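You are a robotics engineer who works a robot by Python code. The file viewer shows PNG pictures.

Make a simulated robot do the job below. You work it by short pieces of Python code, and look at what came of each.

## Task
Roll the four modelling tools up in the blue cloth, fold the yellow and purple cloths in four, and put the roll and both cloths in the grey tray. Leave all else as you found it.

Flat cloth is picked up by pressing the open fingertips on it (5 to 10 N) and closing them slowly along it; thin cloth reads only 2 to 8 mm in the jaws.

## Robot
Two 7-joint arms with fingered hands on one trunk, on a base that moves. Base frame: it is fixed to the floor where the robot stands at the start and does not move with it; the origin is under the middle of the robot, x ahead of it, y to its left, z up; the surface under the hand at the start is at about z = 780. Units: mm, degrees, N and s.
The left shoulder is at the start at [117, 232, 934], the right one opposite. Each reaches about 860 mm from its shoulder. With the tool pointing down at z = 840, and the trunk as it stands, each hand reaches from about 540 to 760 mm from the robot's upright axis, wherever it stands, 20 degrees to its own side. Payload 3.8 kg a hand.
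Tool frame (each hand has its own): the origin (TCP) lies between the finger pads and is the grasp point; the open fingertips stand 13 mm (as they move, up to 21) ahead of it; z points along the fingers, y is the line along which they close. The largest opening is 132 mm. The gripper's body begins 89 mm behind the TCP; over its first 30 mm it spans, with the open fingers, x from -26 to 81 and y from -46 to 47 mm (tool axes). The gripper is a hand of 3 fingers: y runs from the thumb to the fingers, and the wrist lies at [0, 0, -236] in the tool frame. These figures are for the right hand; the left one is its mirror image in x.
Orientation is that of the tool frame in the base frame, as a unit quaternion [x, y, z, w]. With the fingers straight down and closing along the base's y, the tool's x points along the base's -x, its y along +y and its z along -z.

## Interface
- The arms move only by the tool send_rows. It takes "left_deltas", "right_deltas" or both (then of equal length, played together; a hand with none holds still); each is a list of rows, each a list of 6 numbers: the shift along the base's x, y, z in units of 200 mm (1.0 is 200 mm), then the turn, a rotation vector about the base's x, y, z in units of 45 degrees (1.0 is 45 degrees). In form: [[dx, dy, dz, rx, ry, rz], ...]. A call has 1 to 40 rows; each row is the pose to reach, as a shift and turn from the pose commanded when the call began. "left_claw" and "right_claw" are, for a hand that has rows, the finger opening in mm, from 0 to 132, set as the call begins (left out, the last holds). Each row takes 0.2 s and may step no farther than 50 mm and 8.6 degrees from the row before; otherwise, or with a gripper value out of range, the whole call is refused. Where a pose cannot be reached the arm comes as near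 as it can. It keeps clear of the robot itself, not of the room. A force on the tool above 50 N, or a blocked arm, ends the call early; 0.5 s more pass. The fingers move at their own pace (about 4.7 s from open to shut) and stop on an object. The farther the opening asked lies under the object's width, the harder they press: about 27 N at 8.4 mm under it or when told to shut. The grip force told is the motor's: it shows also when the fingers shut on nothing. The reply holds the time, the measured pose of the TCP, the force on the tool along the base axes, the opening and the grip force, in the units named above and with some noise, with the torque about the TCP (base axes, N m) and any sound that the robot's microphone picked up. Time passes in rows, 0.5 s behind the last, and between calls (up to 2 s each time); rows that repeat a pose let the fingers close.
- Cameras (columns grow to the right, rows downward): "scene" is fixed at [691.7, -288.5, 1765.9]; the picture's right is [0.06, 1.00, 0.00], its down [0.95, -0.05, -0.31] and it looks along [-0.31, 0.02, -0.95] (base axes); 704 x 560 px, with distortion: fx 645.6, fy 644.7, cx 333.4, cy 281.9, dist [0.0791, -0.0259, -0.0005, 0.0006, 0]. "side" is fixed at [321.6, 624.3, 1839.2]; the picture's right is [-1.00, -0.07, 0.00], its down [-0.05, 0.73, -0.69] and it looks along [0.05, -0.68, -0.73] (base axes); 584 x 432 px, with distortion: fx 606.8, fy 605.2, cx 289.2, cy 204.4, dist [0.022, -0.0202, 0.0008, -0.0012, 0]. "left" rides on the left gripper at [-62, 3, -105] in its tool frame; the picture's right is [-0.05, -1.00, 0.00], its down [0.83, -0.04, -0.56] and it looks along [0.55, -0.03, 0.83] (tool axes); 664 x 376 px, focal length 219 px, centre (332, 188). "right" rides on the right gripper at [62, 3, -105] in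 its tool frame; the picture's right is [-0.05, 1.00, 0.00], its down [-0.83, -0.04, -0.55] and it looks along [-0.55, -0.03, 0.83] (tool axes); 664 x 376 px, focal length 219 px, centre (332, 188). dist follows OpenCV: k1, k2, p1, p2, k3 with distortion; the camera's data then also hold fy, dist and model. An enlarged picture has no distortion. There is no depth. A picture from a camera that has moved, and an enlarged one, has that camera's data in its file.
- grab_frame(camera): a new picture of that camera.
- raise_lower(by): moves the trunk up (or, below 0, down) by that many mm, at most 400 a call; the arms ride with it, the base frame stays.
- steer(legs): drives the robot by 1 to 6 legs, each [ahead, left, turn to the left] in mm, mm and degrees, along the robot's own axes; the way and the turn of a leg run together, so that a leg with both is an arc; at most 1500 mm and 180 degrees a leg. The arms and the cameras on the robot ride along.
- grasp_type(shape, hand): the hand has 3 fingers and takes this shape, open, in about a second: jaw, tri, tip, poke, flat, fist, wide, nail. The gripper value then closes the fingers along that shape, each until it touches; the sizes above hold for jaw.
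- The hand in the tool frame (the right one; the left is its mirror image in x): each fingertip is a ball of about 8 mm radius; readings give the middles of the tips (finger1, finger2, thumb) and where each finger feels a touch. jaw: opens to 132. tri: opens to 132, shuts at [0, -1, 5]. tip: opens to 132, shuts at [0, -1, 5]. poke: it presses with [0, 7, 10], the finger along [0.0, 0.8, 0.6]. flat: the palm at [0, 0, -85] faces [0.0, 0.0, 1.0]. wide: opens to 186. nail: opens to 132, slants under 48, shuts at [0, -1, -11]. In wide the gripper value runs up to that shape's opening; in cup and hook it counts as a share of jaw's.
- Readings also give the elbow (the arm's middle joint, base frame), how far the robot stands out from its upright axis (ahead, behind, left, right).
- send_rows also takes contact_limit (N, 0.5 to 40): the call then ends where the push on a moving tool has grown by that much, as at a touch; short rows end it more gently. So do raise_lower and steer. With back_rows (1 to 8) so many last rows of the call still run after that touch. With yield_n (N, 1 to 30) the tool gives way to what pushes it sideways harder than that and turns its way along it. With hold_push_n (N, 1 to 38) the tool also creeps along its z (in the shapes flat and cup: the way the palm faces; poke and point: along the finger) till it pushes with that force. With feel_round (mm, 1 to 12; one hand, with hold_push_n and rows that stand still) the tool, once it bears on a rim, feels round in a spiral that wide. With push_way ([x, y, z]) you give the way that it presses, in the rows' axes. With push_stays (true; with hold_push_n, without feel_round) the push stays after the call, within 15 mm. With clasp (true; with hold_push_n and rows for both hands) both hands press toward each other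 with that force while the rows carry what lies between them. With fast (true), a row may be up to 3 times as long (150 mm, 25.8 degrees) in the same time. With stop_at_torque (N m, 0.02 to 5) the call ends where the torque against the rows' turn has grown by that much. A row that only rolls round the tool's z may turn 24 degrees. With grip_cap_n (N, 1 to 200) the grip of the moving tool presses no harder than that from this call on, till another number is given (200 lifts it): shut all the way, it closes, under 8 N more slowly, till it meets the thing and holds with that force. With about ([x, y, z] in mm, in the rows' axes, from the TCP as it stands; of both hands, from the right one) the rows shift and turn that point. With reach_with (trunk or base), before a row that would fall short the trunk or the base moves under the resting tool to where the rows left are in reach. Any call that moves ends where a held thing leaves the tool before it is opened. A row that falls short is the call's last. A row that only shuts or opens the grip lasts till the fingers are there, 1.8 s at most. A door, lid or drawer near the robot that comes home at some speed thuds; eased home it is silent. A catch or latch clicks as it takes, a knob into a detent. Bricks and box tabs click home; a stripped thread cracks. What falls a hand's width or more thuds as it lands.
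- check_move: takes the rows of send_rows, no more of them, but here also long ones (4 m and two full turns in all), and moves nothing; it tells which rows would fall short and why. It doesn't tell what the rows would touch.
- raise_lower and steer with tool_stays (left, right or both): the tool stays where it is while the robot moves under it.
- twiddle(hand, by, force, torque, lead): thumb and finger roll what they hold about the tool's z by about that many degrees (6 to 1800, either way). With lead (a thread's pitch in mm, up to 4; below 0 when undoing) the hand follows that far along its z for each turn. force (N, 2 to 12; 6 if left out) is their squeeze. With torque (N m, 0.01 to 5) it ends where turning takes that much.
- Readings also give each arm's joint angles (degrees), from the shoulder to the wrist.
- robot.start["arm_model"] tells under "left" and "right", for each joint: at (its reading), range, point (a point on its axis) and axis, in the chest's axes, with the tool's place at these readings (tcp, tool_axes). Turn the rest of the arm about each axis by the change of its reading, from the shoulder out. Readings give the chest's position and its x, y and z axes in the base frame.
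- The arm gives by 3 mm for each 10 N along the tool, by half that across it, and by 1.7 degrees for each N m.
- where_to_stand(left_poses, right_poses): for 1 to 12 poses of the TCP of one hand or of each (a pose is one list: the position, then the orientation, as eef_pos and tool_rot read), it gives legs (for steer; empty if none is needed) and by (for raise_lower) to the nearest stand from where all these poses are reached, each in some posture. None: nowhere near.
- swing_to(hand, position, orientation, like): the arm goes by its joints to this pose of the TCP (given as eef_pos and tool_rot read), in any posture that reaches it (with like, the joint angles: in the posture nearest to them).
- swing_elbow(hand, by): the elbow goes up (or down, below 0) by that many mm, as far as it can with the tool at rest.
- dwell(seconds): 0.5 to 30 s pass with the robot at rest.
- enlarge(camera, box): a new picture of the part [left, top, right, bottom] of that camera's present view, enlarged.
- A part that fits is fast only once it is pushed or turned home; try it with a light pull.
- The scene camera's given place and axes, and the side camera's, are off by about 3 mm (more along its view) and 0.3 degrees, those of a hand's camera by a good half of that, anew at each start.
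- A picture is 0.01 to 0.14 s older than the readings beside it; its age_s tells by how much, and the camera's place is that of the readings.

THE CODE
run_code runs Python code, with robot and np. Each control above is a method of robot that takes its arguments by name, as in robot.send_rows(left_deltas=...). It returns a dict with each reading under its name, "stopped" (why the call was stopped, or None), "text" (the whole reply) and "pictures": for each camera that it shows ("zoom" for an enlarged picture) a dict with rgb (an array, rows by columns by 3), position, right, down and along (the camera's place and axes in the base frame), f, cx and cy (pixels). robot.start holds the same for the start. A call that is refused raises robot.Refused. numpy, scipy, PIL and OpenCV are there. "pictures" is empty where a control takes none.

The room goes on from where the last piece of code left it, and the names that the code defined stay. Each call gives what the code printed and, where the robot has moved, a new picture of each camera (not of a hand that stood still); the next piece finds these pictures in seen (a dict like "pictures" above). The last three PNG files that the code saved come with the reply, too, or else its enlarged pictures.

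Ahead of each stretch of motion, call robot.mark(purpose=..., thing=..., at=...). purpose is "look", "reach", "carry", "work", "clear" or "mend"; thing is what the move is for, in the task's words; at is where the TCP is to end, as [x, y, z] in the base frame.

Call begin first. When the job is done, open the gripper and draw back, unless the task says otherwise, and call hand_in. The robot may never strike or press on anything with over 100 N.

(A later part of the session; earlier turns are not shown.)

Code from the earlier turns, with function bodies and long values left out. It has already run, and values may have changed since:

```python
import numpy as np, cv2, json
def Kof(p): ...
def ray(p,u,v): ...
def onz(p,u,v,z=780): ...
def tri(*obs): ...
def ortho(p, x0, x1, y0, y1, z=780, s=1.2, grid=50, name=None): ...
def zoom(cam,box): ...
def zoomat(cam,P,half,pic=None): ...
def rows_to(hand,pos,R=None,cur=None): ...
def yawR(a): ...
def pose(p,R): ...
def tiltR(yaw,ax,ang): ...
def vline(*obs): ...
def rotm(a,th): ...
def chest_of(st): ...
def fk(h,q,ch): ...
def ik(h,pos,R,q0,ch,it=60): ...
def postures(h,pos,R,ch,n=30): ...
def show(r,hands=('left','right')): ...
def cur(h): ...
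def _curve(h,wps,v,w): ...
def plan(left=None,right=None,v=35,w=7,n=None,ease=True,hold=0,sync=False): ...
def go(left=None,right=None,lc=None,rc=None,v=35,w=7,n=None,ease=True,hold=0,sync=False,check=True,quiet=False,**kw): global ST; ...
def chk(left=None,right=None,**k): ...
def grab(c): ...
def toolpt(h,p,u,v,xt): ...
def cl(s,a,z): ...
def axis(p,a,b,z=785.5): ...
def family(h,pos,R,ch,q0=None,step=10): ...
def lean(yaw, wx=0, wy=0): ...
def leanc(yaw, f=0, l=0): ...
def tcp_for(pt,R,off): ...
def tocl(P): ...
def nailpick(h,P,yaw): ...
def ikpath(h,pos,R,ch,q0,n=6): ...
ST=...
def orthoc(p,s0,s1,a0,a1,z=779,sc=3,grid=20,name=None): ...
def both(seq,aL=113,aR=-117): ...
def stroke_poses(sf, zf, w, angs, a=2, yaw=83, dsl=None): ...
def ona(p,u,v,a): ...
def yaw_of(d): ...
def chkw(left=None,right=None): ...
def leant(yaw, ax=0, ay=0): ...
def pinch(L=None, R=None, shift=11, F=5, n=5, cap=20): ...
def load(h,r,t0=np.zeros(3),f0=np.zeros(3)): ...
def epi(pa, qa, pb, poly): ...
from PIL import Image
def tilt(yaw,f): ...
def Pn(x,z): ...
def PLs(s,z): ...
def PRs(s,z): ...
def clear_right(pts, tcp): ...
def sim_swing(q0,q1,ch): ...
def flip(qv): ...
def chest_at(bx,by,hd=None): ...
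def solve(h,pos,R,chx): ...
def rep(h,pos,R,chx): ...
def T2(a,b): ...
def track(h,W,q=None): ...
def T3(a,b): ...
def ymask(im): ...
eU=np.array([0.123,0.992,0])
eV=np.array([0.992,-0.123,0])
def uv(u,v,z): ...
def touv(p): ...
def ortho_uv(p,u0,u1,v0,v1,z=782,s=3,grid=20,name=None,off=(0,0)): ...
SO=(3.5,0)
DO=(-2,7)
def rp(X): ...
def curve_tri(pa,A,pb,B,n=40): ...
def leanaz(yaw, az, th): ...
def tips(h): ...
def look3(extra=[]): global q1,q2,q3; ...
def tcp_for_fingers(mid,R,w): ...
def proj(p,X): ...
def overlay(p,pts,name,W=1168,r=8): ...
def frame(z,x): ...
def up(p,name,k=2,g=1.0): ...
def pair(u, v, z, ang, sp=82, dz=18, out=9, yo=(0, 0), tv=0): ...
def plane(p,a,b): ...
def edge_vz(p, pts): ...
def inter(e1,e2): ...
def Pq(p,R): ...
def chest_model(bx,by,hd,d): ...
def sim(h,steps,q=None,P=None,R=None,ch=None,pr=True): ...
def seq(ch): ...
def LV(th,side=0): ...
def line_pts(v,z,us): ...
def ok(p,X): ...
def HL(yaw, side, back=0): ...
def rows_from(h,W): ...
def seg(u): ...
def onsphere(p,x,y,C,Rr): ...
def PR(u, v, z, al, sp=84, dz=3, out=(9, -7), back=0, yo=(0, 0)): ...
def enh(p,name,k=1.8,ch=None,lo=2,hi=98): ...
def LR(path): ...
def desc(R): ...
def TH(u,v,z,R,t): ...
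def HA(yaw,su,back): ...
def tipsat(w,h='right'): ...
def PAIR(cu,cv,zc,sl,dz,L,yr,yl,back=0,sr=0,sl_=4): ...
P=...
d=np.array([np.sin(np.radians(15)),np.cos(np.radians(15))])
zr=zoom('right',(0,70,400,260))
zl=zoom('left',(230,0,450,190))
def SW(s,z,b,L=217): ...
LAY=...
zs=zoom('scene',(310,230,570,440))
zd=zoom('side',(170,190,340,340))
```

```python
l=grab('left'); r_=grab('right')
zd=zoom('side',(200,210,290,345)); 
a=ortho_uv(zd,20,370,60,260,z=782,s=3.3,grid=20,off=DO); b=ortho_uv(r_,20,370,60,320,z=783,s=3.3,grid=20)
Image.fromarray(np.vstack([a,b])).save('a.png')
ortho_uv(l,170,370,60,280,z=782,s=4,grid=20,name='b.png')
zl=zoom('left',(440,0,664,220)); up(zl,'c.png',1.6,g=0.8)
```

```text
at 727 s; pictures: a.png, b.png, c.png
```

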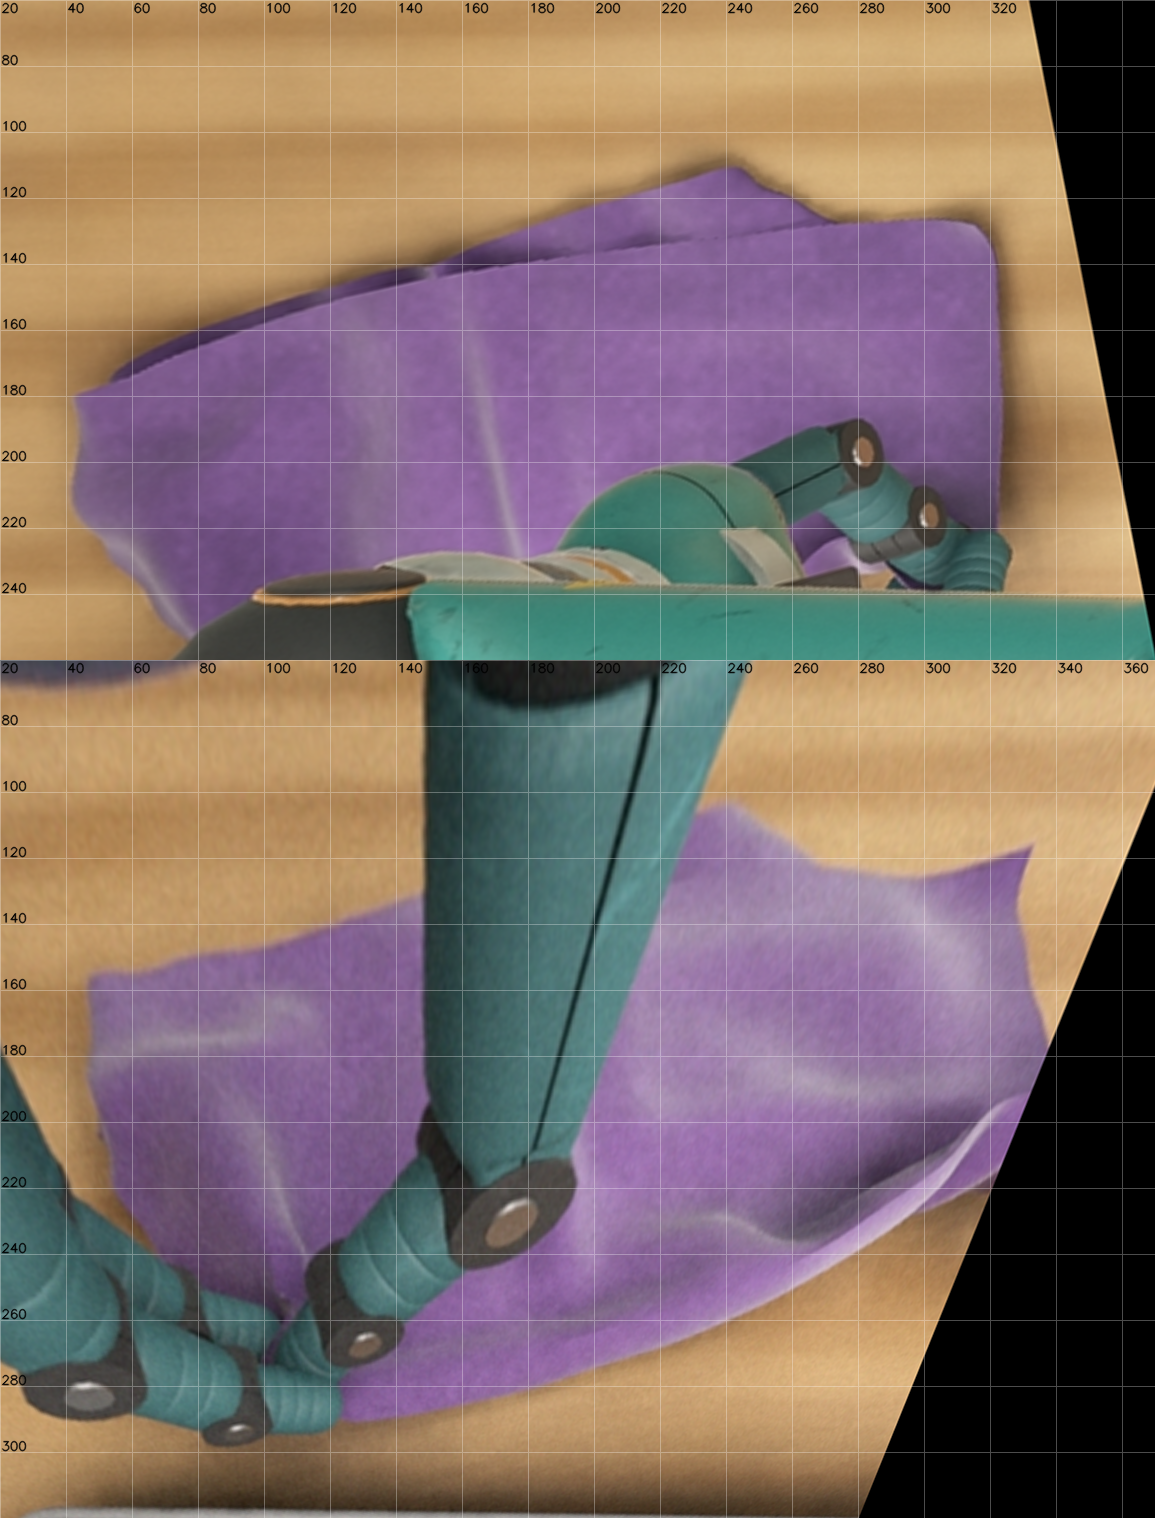

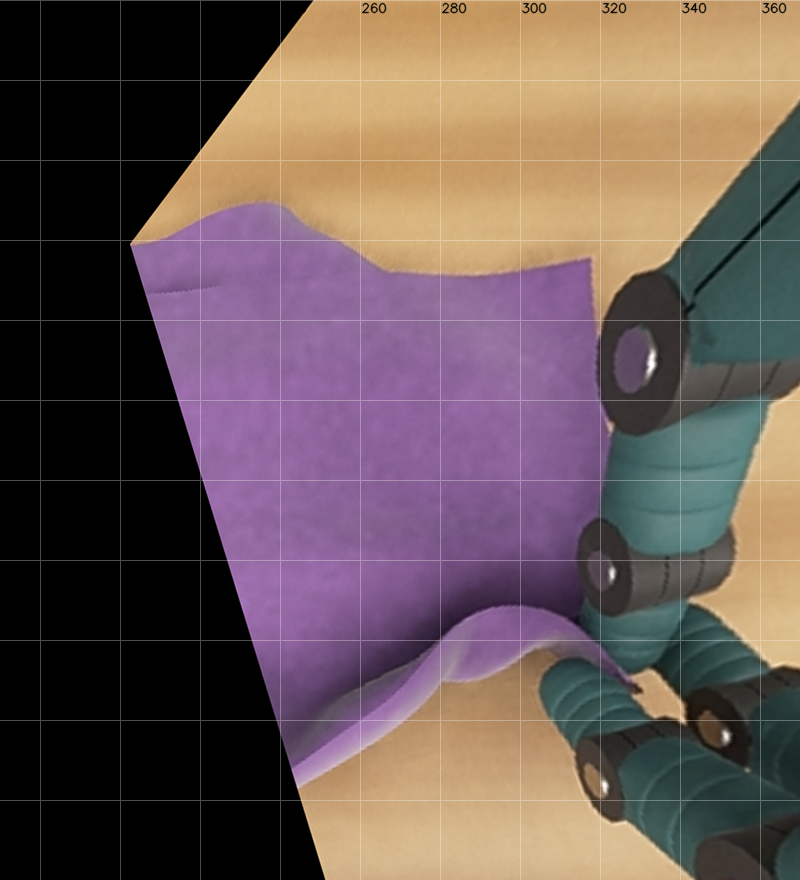

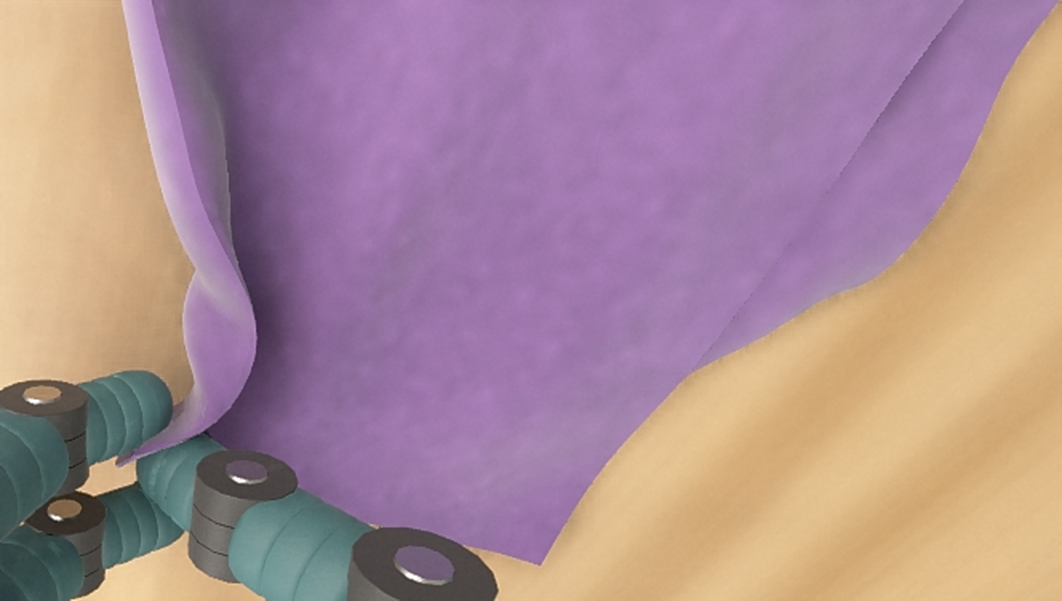

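```python
pl,Rl=cur('left'); print(touv(pl),touv(cur('right')[0]))
Rl2=HA(-82,0,6)
W=[(uv(312,208,810),Rl2),(uv(304,185,803),Rl2)]
robot.mark(purpose='mend',thing='purple cloth',at=W[-1][0].tolist())
r=go(W,None,v=10)
W0=[(uv(304,185-dv,z),Rl2) for dv,z in[(0,803),(0,803),(0,804),(1,805),(2,808),(3,816),(4,828),(5,840),(6,846)]]
robot.mark(purpose='clear',thing='purple cloth',at=W0[-1][0].tolist())
r=robot.send_rows(left_deltas=rows_from('left',W0),left_claw=34); ST.update(r); show(r,['left'])
l=grab('left'); r_=grab('right')
zs=zoom('scene',(310,230,570,440)); ortho_uv(zs,20,370,40,330,z=783,s=3,grid=20,name='b.png',off=SO)
zd=zoom('side',(170,190,340,340)); up(zd,'a.png',1.6,g=0.85)
ortho_uv(l,170,370,60,280,z=782,s=4,grid=20,name='c.png')
```

```text
[317.7851 225.0006] [108.1705 281.0072]
t 728.9 stopped None
left pos [499.6, -25.3, 802.6] z [ 0.1  -0.01 -0.99] y [0.99 0.14 0.1 ] w 0.0 gf 20.3 F [-0.2, 0.1, -0.6] elb [529.0, 272.0, 1043.1] q [122, 49, -75, 117, -90, 90, -66]
  >> ["left joints allow a turn about the tool's z of: [100.0, -230.0]", 'stops so far: 2']
t 731.1 stopped None
left pos [494.4, -24.8, 846.5] z [ 0.1  -0.02 -0.99] y [0.99 0.14 0.1 ] w 34.2 gf 0.1 F [-0.5, -0.3, -0.5] elb [526.1, 273.0, 1065.0] q [125, 50, -72, 117, -85, 93, -66]
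at 731 s; pictures: scene, left, side, b.png, a.png, c.png
```

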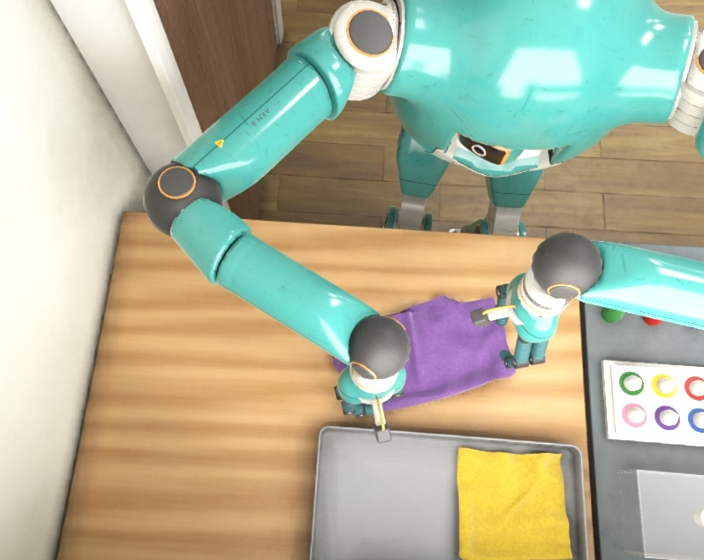

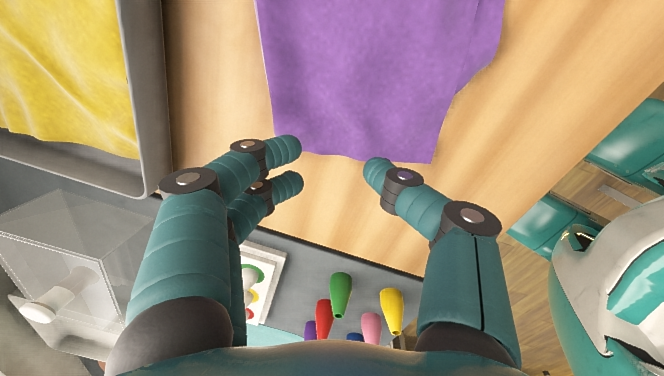

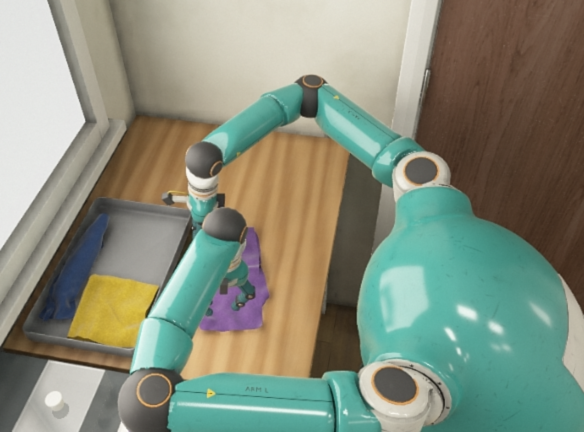

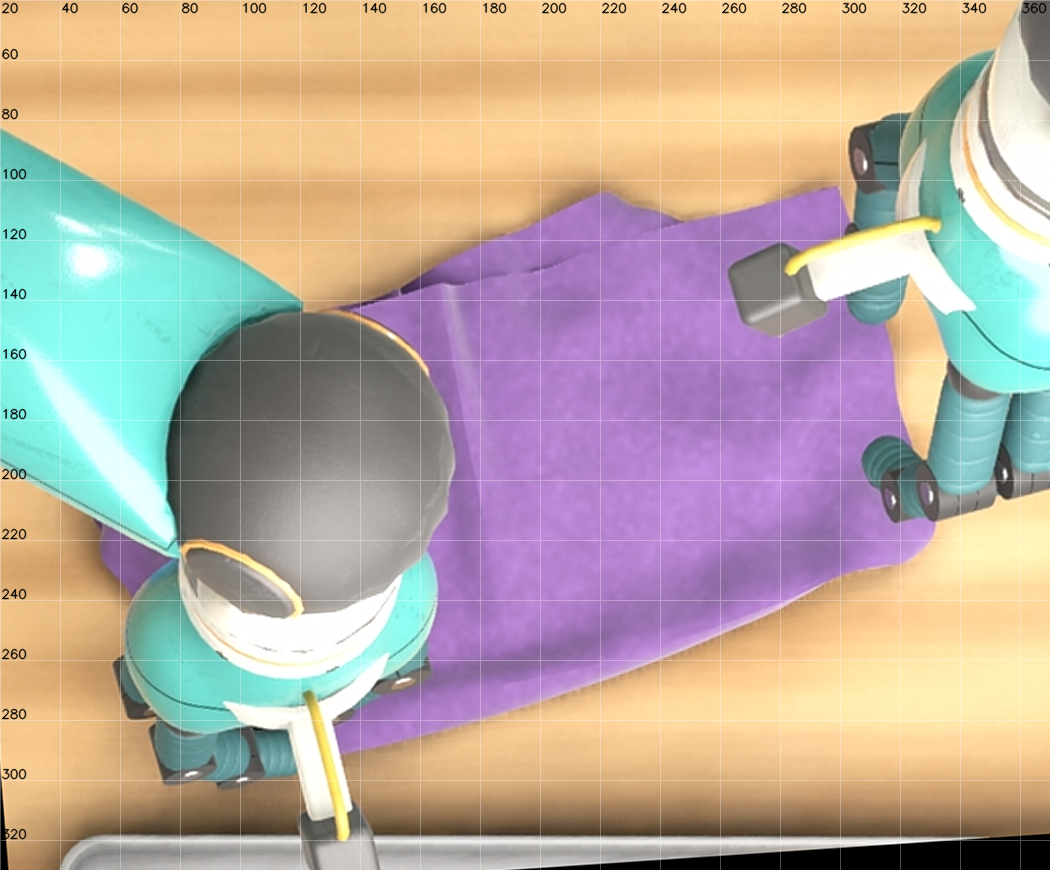

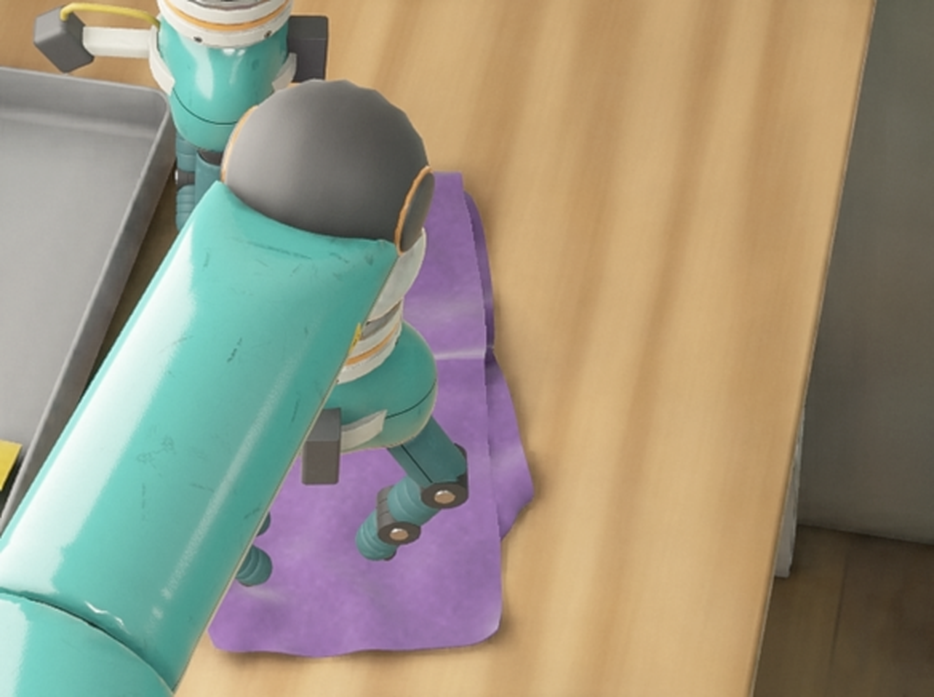

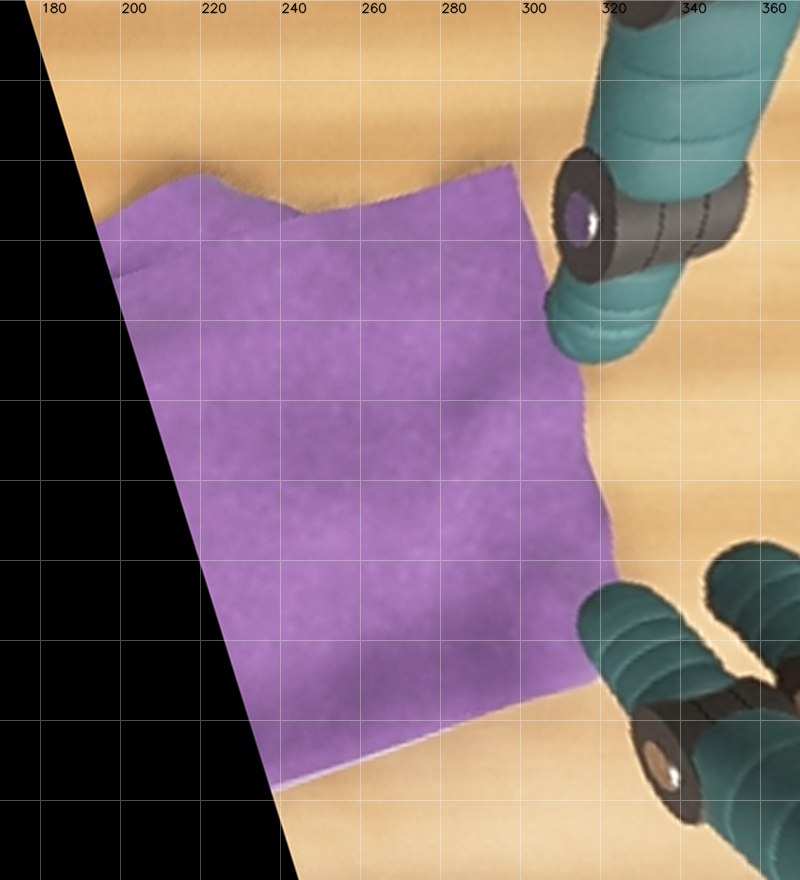

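```python
Rp_=HA(-82,0,0)
W=[(uv(297,150,830),HA(-82,0,2)),(uv(295,140,812),Rp_),(uv(295,140,800),Rp_)]
track('left',W+[(uv(311,205,870),HA(-82,0,0)),(uv(292,132,803),Rp_)])
robot.mark(purpose='reach',thing='purple cloth',at=W[-1][0].tolist())
r=go(W,None,lc=40,v=16)
print([ (touv(t).round(0).tolist(),round(t[2])) for t in tips('left')])
l=grab('left'); ortho_uv(l,200,370,60,260,z=782,s=4,grid=20,name='c.png')
```

```text
l [464. -28. 830.] err 0.1 [124, 48, -72, 119, -83, 92, -62] elb [ 529.  263. 1055.] 
l [454. -29. 812.] err 0.0 [122, 47, -73, 119, -83, 90, -62] elb [ 530.  261. 1043.] 
l [454. -29. 800.] err 0.0 [121, 47, -74, 119, -85, 90, -62] elb [ 531.  260. 1036.] 
l [521. -21. 870.] err 0.0 [126, 51, -70, 107, -78, 96, -76] elb [ 525.  276. 1070.] 
l [446. -31. 803.] err 0.0 [121, 46, -74, 120, -84, 90, -60] elb [ 531.  256. 1039.] 
t 732.7 stopped None
left pos [453.9, -28.5, 799.8] z [ 0. -0. -1.] y [0.99 0.14 0.  ] w 39.2 gf 0.0 F [-0.4, 0.0, -0.5] elb [531.2, 261.1, 1037.9] q [121, 47, -74, 120, -85, 89, -61]
  >> ["left joints allow a turn about the tool's z of: [110.0, -230.0]", 'stops so far: 2']
[([290.0, 170.0], 794), ([314.0, 163.0], 794), ([287.0, 112.0], 796)]
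at 733 s; pictures: scene, left, side, c.png
```

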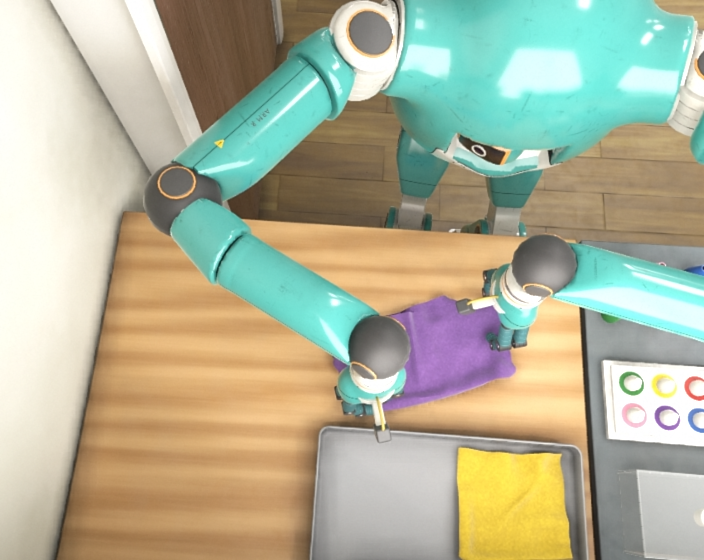

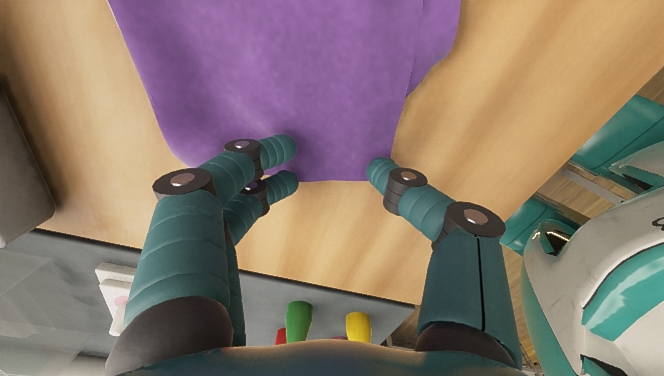

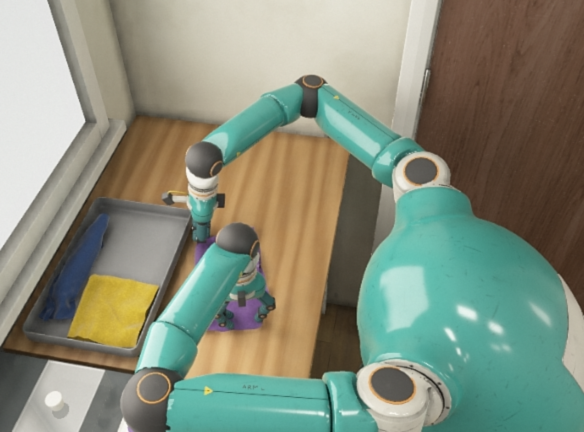

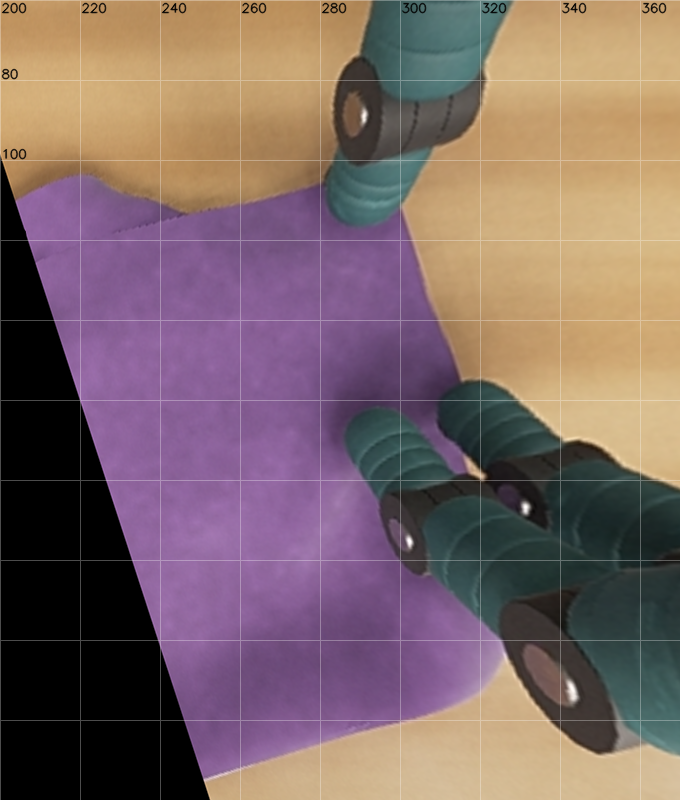

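```python
robot.mark(purpose='reach',thing='purple cloth',at=uv(300,156,796).tolist())
W=[(uv(296,140,798),Rp_)]+[(uv(296,140,796),Rp_)]*3
r=robot.send_rows(left_deltas=rows_from('left',W),hold_push_n=5); ST.update(r); show(r,['left'])
e=(eU*0.26+eV*0.97)
rows=[list(map(float,np.r_[e*s/200,0,0,0])) for s in(1,3,5,7,9,11,13,15,16,16)]
r=robot.send_rows(left_deltas=rows,left_claw=0,hold_push_n=5,grip_cap_n=20); ST.update(r); show(r,['left'])
print(ST['left_fingertips'],touv(cur('left')[0]))
zl=zoom('left',(150,0,520,240)); up(zl,'b.png',1.6,g=0.8)
zd=zoom('side',(190,250,290,345)); up(zd,'a.png',1.6,g=0.85)
```

```text
t 733.7 stopped None
left pos [454.0, -27.4, 792.7] z [ 0.  0. -1.] y [0.99 0.14 0.  ] w 40.0 gf 0.0 F [-0.6, 1.0, 6.9] elb [531.2, 261.0, 1034.0] q [121, 47, -75, 120, -86, 89, -61]
t 736.2 stopped None
left pos [470.9, -25.4, 793.9] z [ 0.  0. -1.] y [0.99 0.14 0.  ] w 0.0 gf 17.5 F [1.1, 0.1, 5.5] elb [530.8, 268.0, 1033.1] q [120, 48, -75, 117, -86, 89, -64]
[[-11.9, 5.7, 5.3], [12.1, 3.7, 5.8], [0.1, -9.5, 4.9]] [299.9749 156.097 ]
at 736 s; pictures: scene, left, side, b.png, a.png
```

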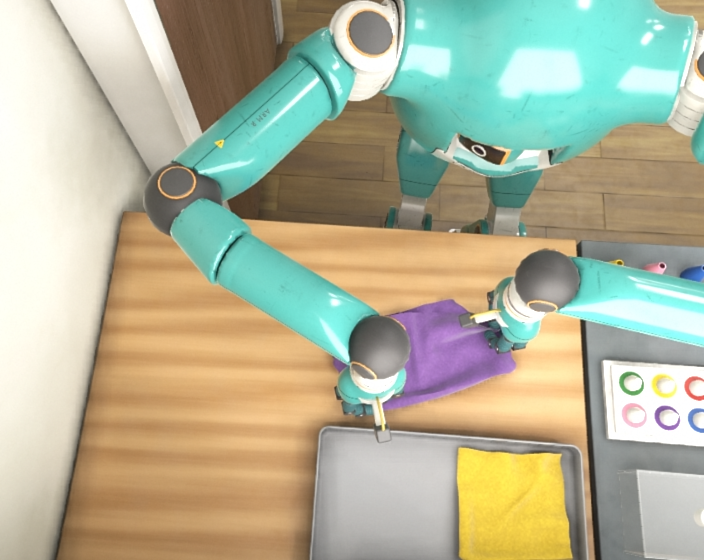

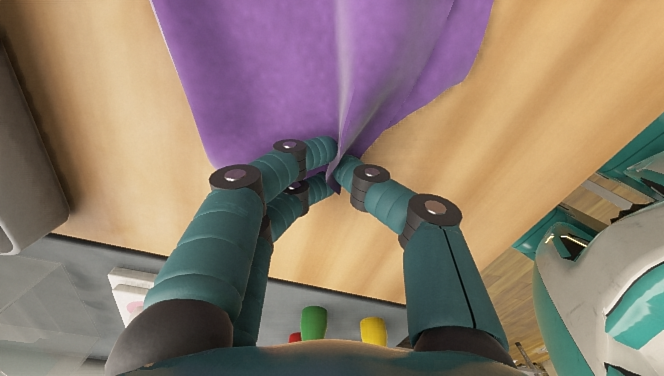

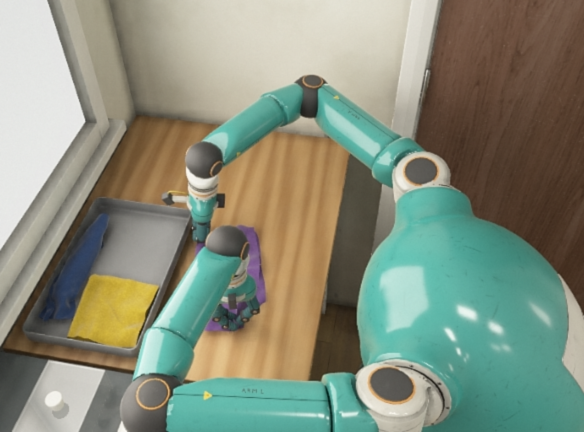

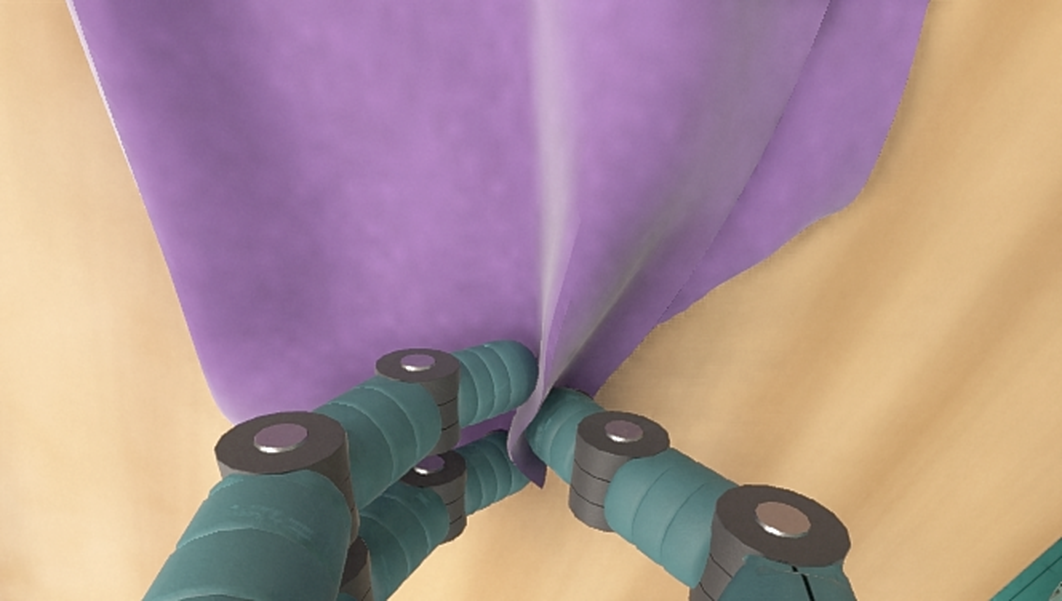

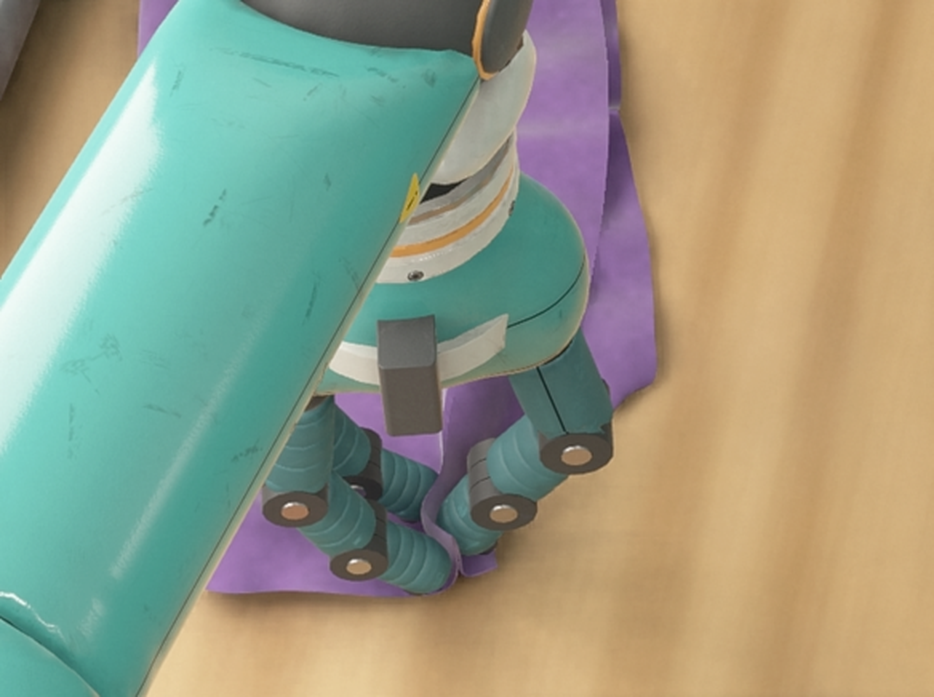

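```python
W=[(uv(302,163,818),Rp_),(uv(306,180,848),Rp_),(uv(309,192,866),Rp_)]
robot.mark(purpose='mend',thing='purple cloth',at=W[-1][0].tolist())
r=go(W,None,v=16); print(ST['left_fingertips'])
zs=zoom('scene',(310,230,570,440)); ortho_uv(zs,20,370,40,330,z=783,s=3,grid=20,name='b.png',off=SO)
zd=zoom('side',(180,240,290,350)); up(zd,'a.png',1.6,g=0.85)
zl=zoom('left',(220,0,520,220)); up(zl,'c.png',1.6,g=0.8)
```

```text
t 738.1 stopped None
left pos [506.7, -20.9, 863.4] z [-0.  0. -1.] y [ 0.99  0.14 -0.  ] w 0.0 gf 20.1 F [-0.6, -0.2, -0.8] elb [525.9, 275.1, 1066.1] q [125, 50, -70, 110, -78, 95, -73]
  >> ["left joints allow a turn about the tool's z of: [100.0, -250.0]", 'stops so far: 2']
[[-12.0, 6.0, 6.4], [12.4, 3.4, 5.1], [0.0, -6.6, 4.5]]
at 738 s; pictures: scene, left, side, b.png, a.png, c.png
```

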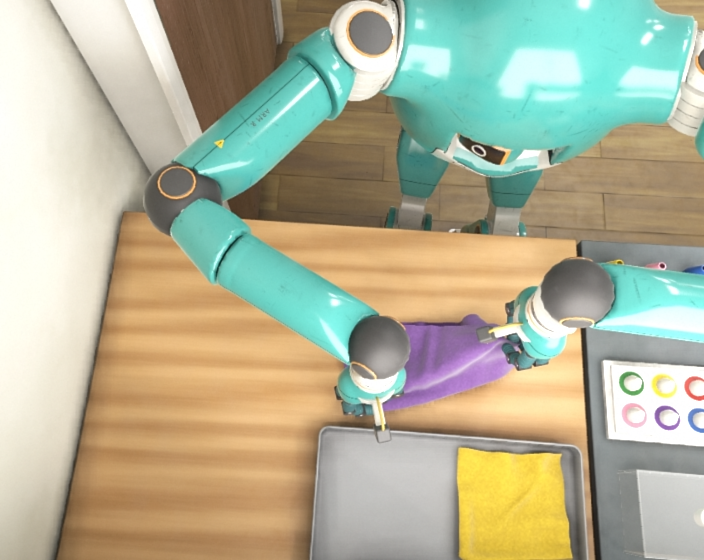

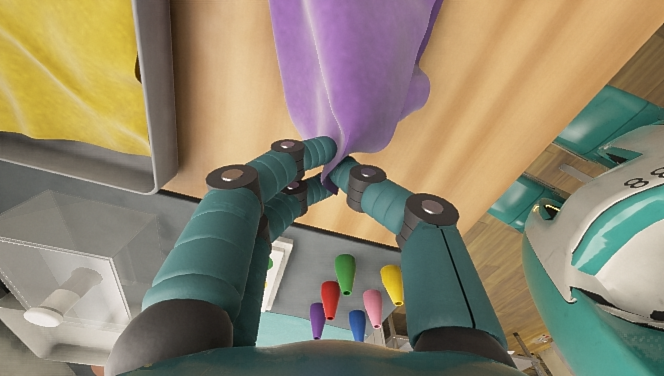

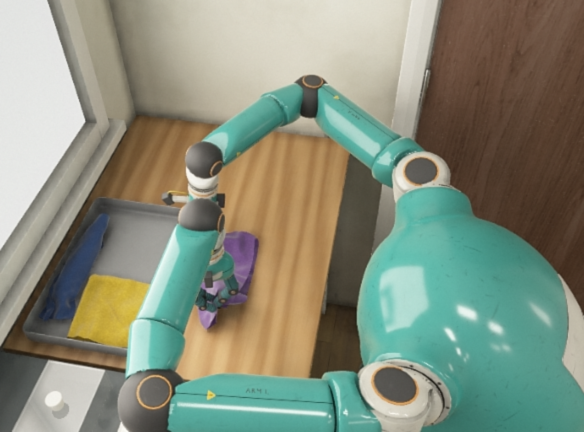

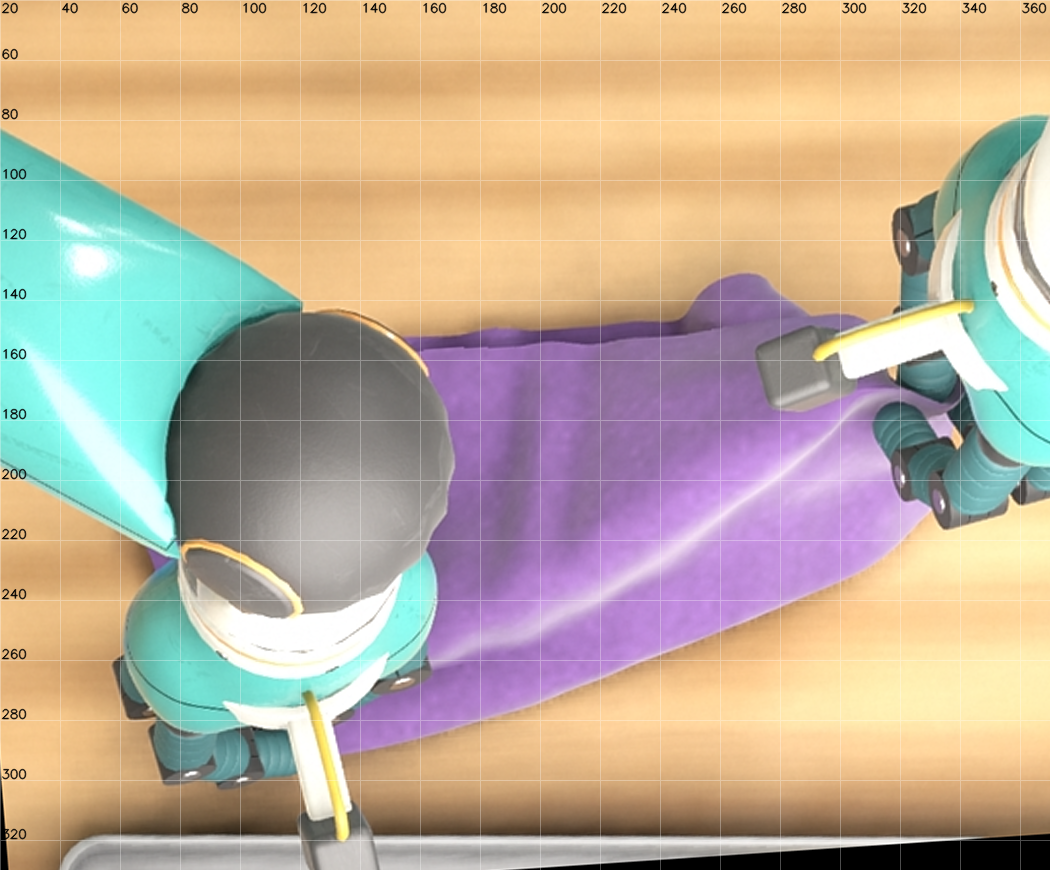

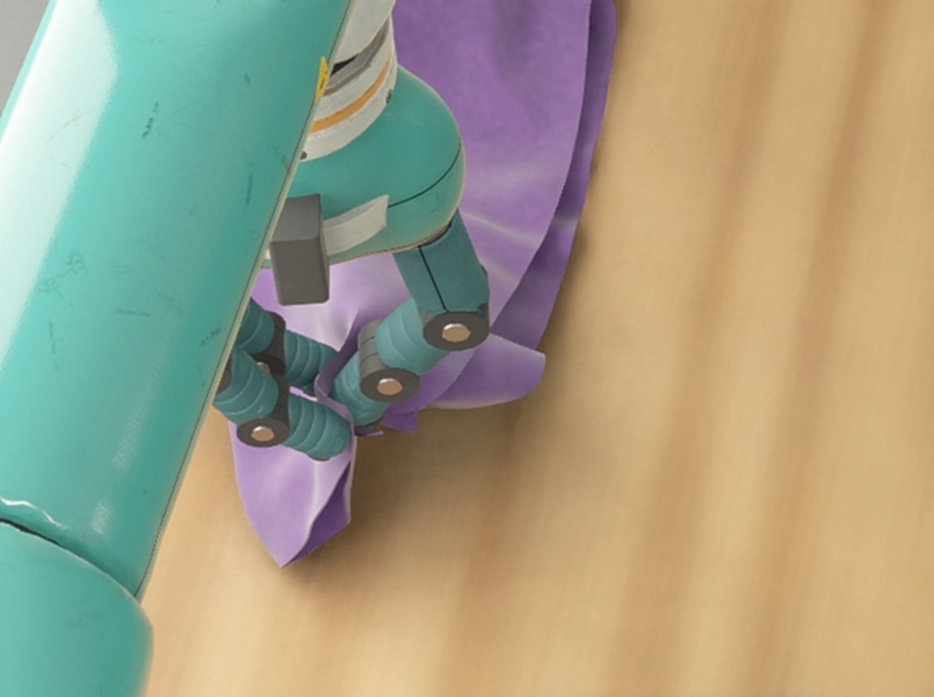

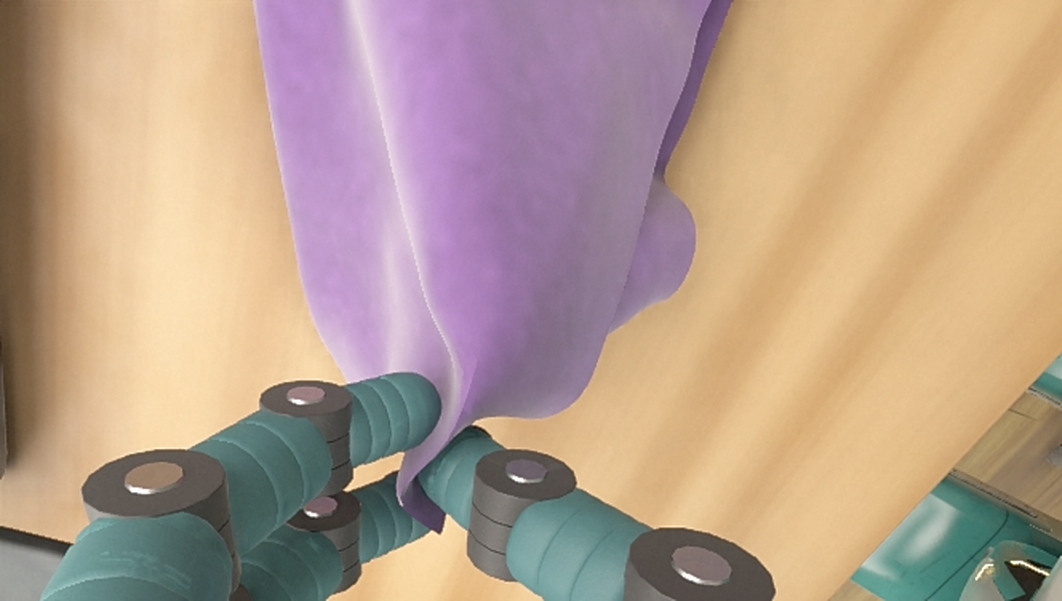

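```python
zd=zoom('side',(195,275,260,335)); up(zd,'a.png',2.0,g=0.65)
zr=zoom('right',(0,130,260,330)); up(zr,'b.png',1.6,g=0.75)
zs=zoom('scene',(440,295,540,385)); up(zs,'c.png',1.5,g=0.85)
```

```text
at 738 s; pictures: a.png, b.png, c.png
```

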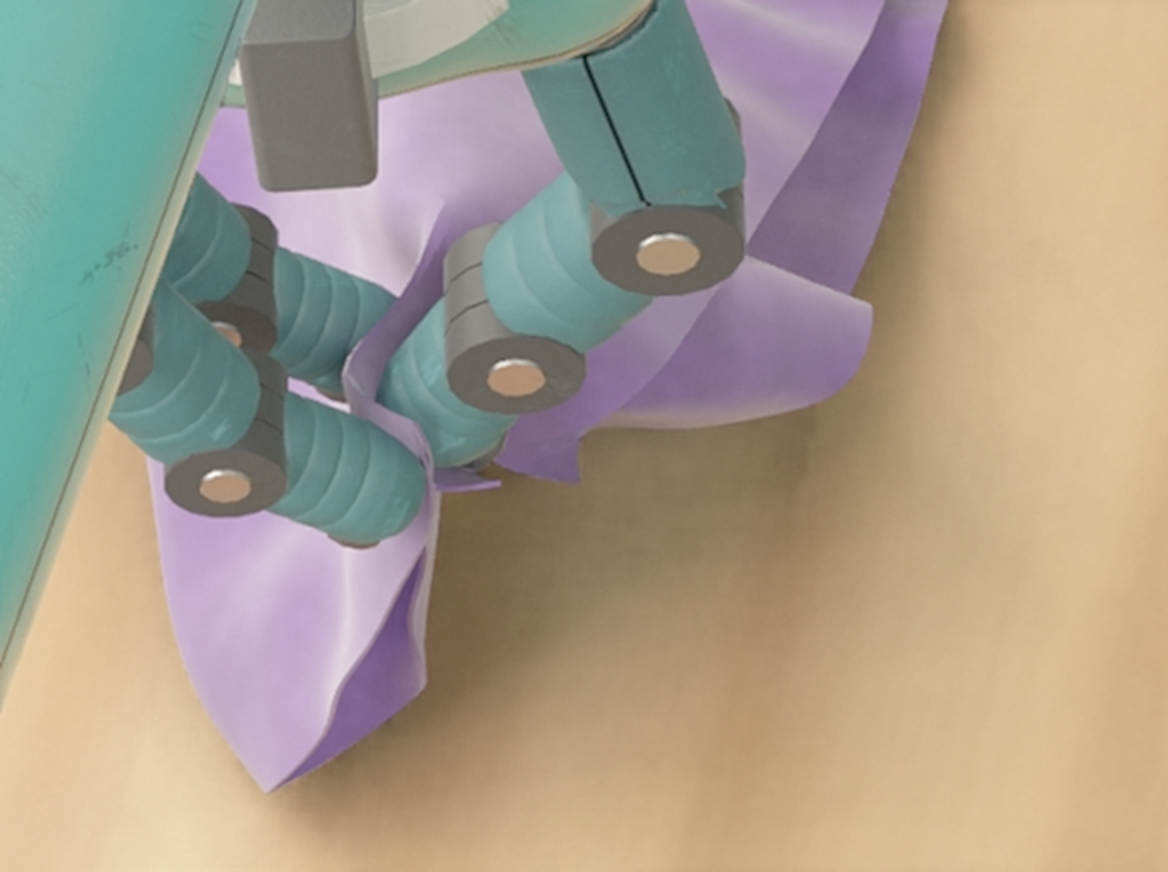

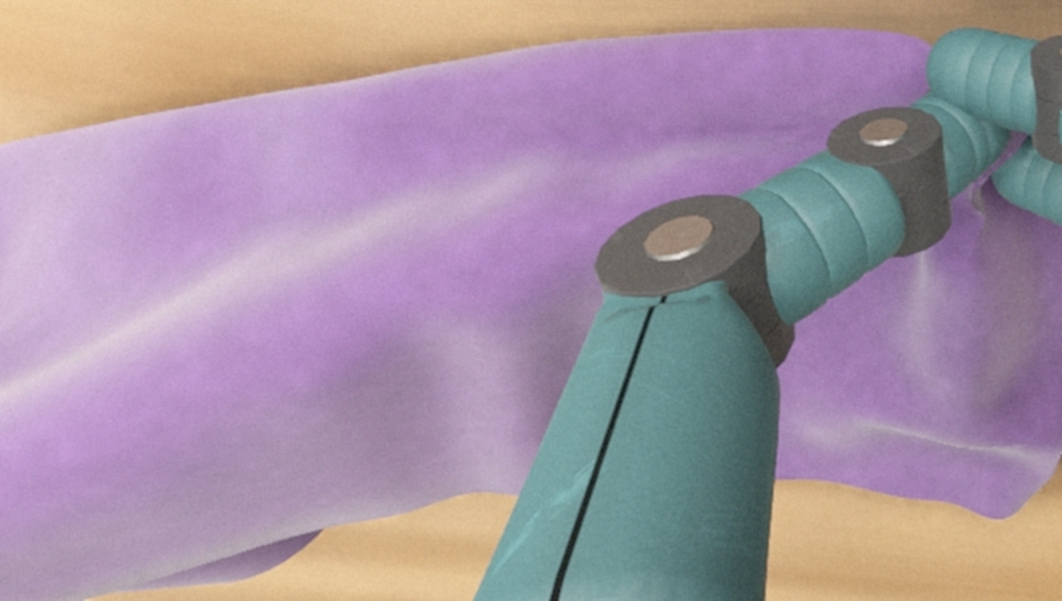

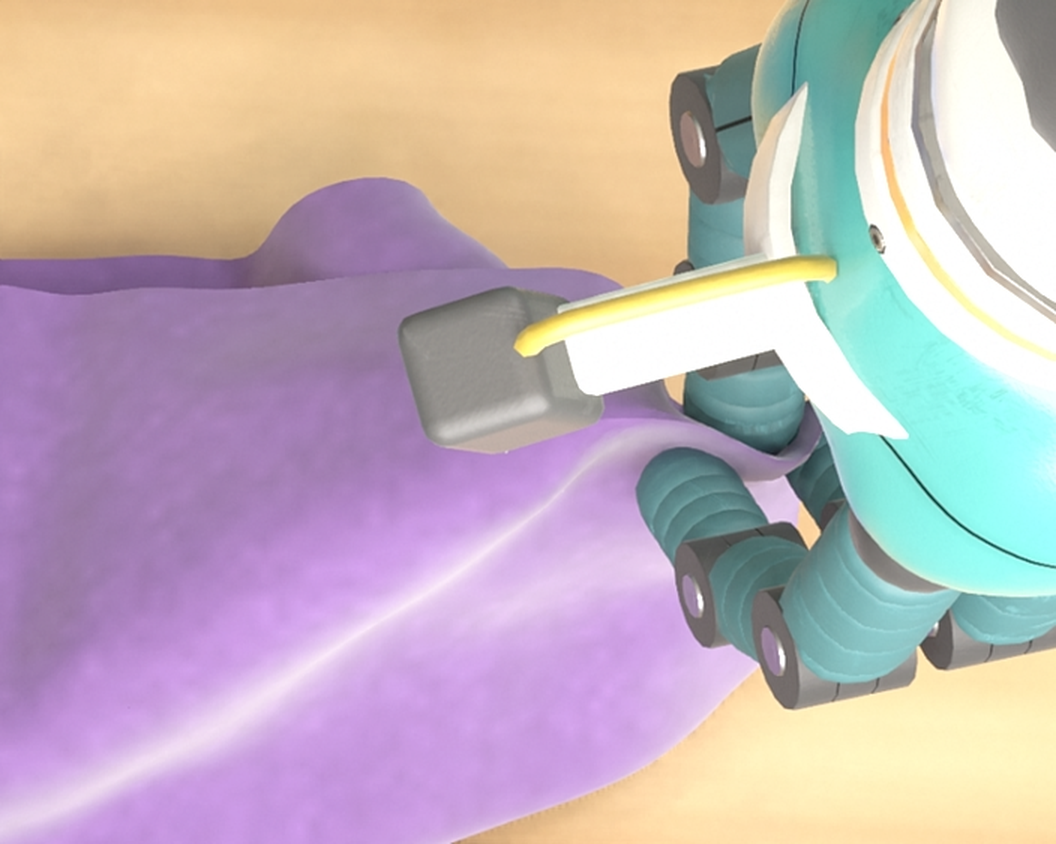

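```python
n_=eU*0.97-eV*0.26
for off in (10,16,22):
    p0=cur('left')[0]+n_*off; out=[]
    for nm,px in [('pinch',(432,480)),('L2 mid',(345,685)),('c126',(268,793)),('c144',(425,685)),('L1 up',(430,560)),('tipA',(500,485)),('tipB',(578,482))]:
        o,d_=ray(zd,px[0]/2,px[1]/2); X=o+d_*((p0-o)@n_)/(d_@n_); out.append(X); print(off,nm,touv(X).round(),X[2].round())
    print('L2',np.linalg.norm(out[0]-out[1])+np.linalg.norm(out[1]-out[2]),'panel',np.linalg.norm(out[2]-out[3]),'L1',np.linalg.norm(out[3]-out[0]))
```

```text
10 pinch [318. 185.] 866.0
10 L2 mid [322. 200.] 818.0
10 c126 [325. 212.] 793.0
10 c144 [319. 190.] 817.0
10 L1 up [318. 186.] 847.0
10 tipA [315. 176.] 863.0
10 tipB [313. 166.] 863.0
L2 78.63434996241403 panel 33.878971547630755 L1 48.88580033118199
16 pinch [323. 182.] 875.0
16 L2 mid [327. 197.] 828.0
16 c126 [330. 210.] 802.0
16 c144 [324. 187.] 826.0
16 L1 up [324. 184.] 856.0
16 tipA [321. 174.] 872.0
16 tipB [318. 164.] 872.0
L2 77.9107641801612 panel 33.56722048539229 L1 48.43595786296546
22 pinch [329. 180.] 883.0
22 L2 mid [333. 195.] 837.0
22 c126 [336. 207.] 812.0
22 c144 [330. 185.] 836.0
22 L1 up [329. 182.] 865.0
22 tipA [327. 172.] 881.0
22 tipB [324. 162.] 881.0
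L2 77.18717839790824 panel 33.25546942315373 L1 47.986115394748936
at 738 s; pictures: none, as the robot has not moved
```

```python
W=[(uv(305,172,845),Rp_),(uv(300,152,818),Rp_),(uv(297,142,798),Rp_)]
robot.mark(purpose='mend',thing='purple cloth',at=W[-1][0].tolist())
r=go(W,None,v=16)
robot.mark(purpose='clear',thing='purple cloth',at=uv(297,140,812).tolist())
W0=[(uv(297,142-dv,z),Rp_) for dv,z in[(0,798),(0,798),(1,798),(2,798),(3,799),(4,801),(4,804)]]
r=robot.send_rows(left_deltas=rows_from('left',W0),left_claw=36); ST.update(r); show(r,['left'])
zd=zoom('side',(200,265,290,345)); up(zd,'a.png',1.8,g=0.7)
zl=zoom('left',(180,0,500,220)); up(zl,'c.png',1.6,g=0.8)
zs=zoom('scene',(310,230,570,440)); ortho_uv(zs,20,370,40,330,z=783,s=3,grid=20,name='b.png',off=SO)
```

```text
t 740.2 stopped None
left pos [456.3, -26.8, 797.1] z [-0.  0. -1.] y [0.99 0.14 0.  ] w 0.0 gf 20.1 F [-0.2, -0.2, -0.6] elb [531.0, 262.2, 1034.9] q [121, 47, -74, 119, -85, 89, -62]
  >> ["left joints allow a turn about the tool's z of: [110.0, -230.0]", 'stops so far: 2']
t 741.9 stopped None
left pos [452.2, -26.3, 804.3] z [-0.  0. -1.] y [ 0.99  0.13 -0.  ] w 36.7 gf 0.0 F [-0.3, -0.1, -0.8] elb [530.1, 261.8, 1038.7] q [121, 47, -74, 120, -84, 90, -62]
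at 742 s; pictures: scene, left, side, a.png, c.png, b.png
```

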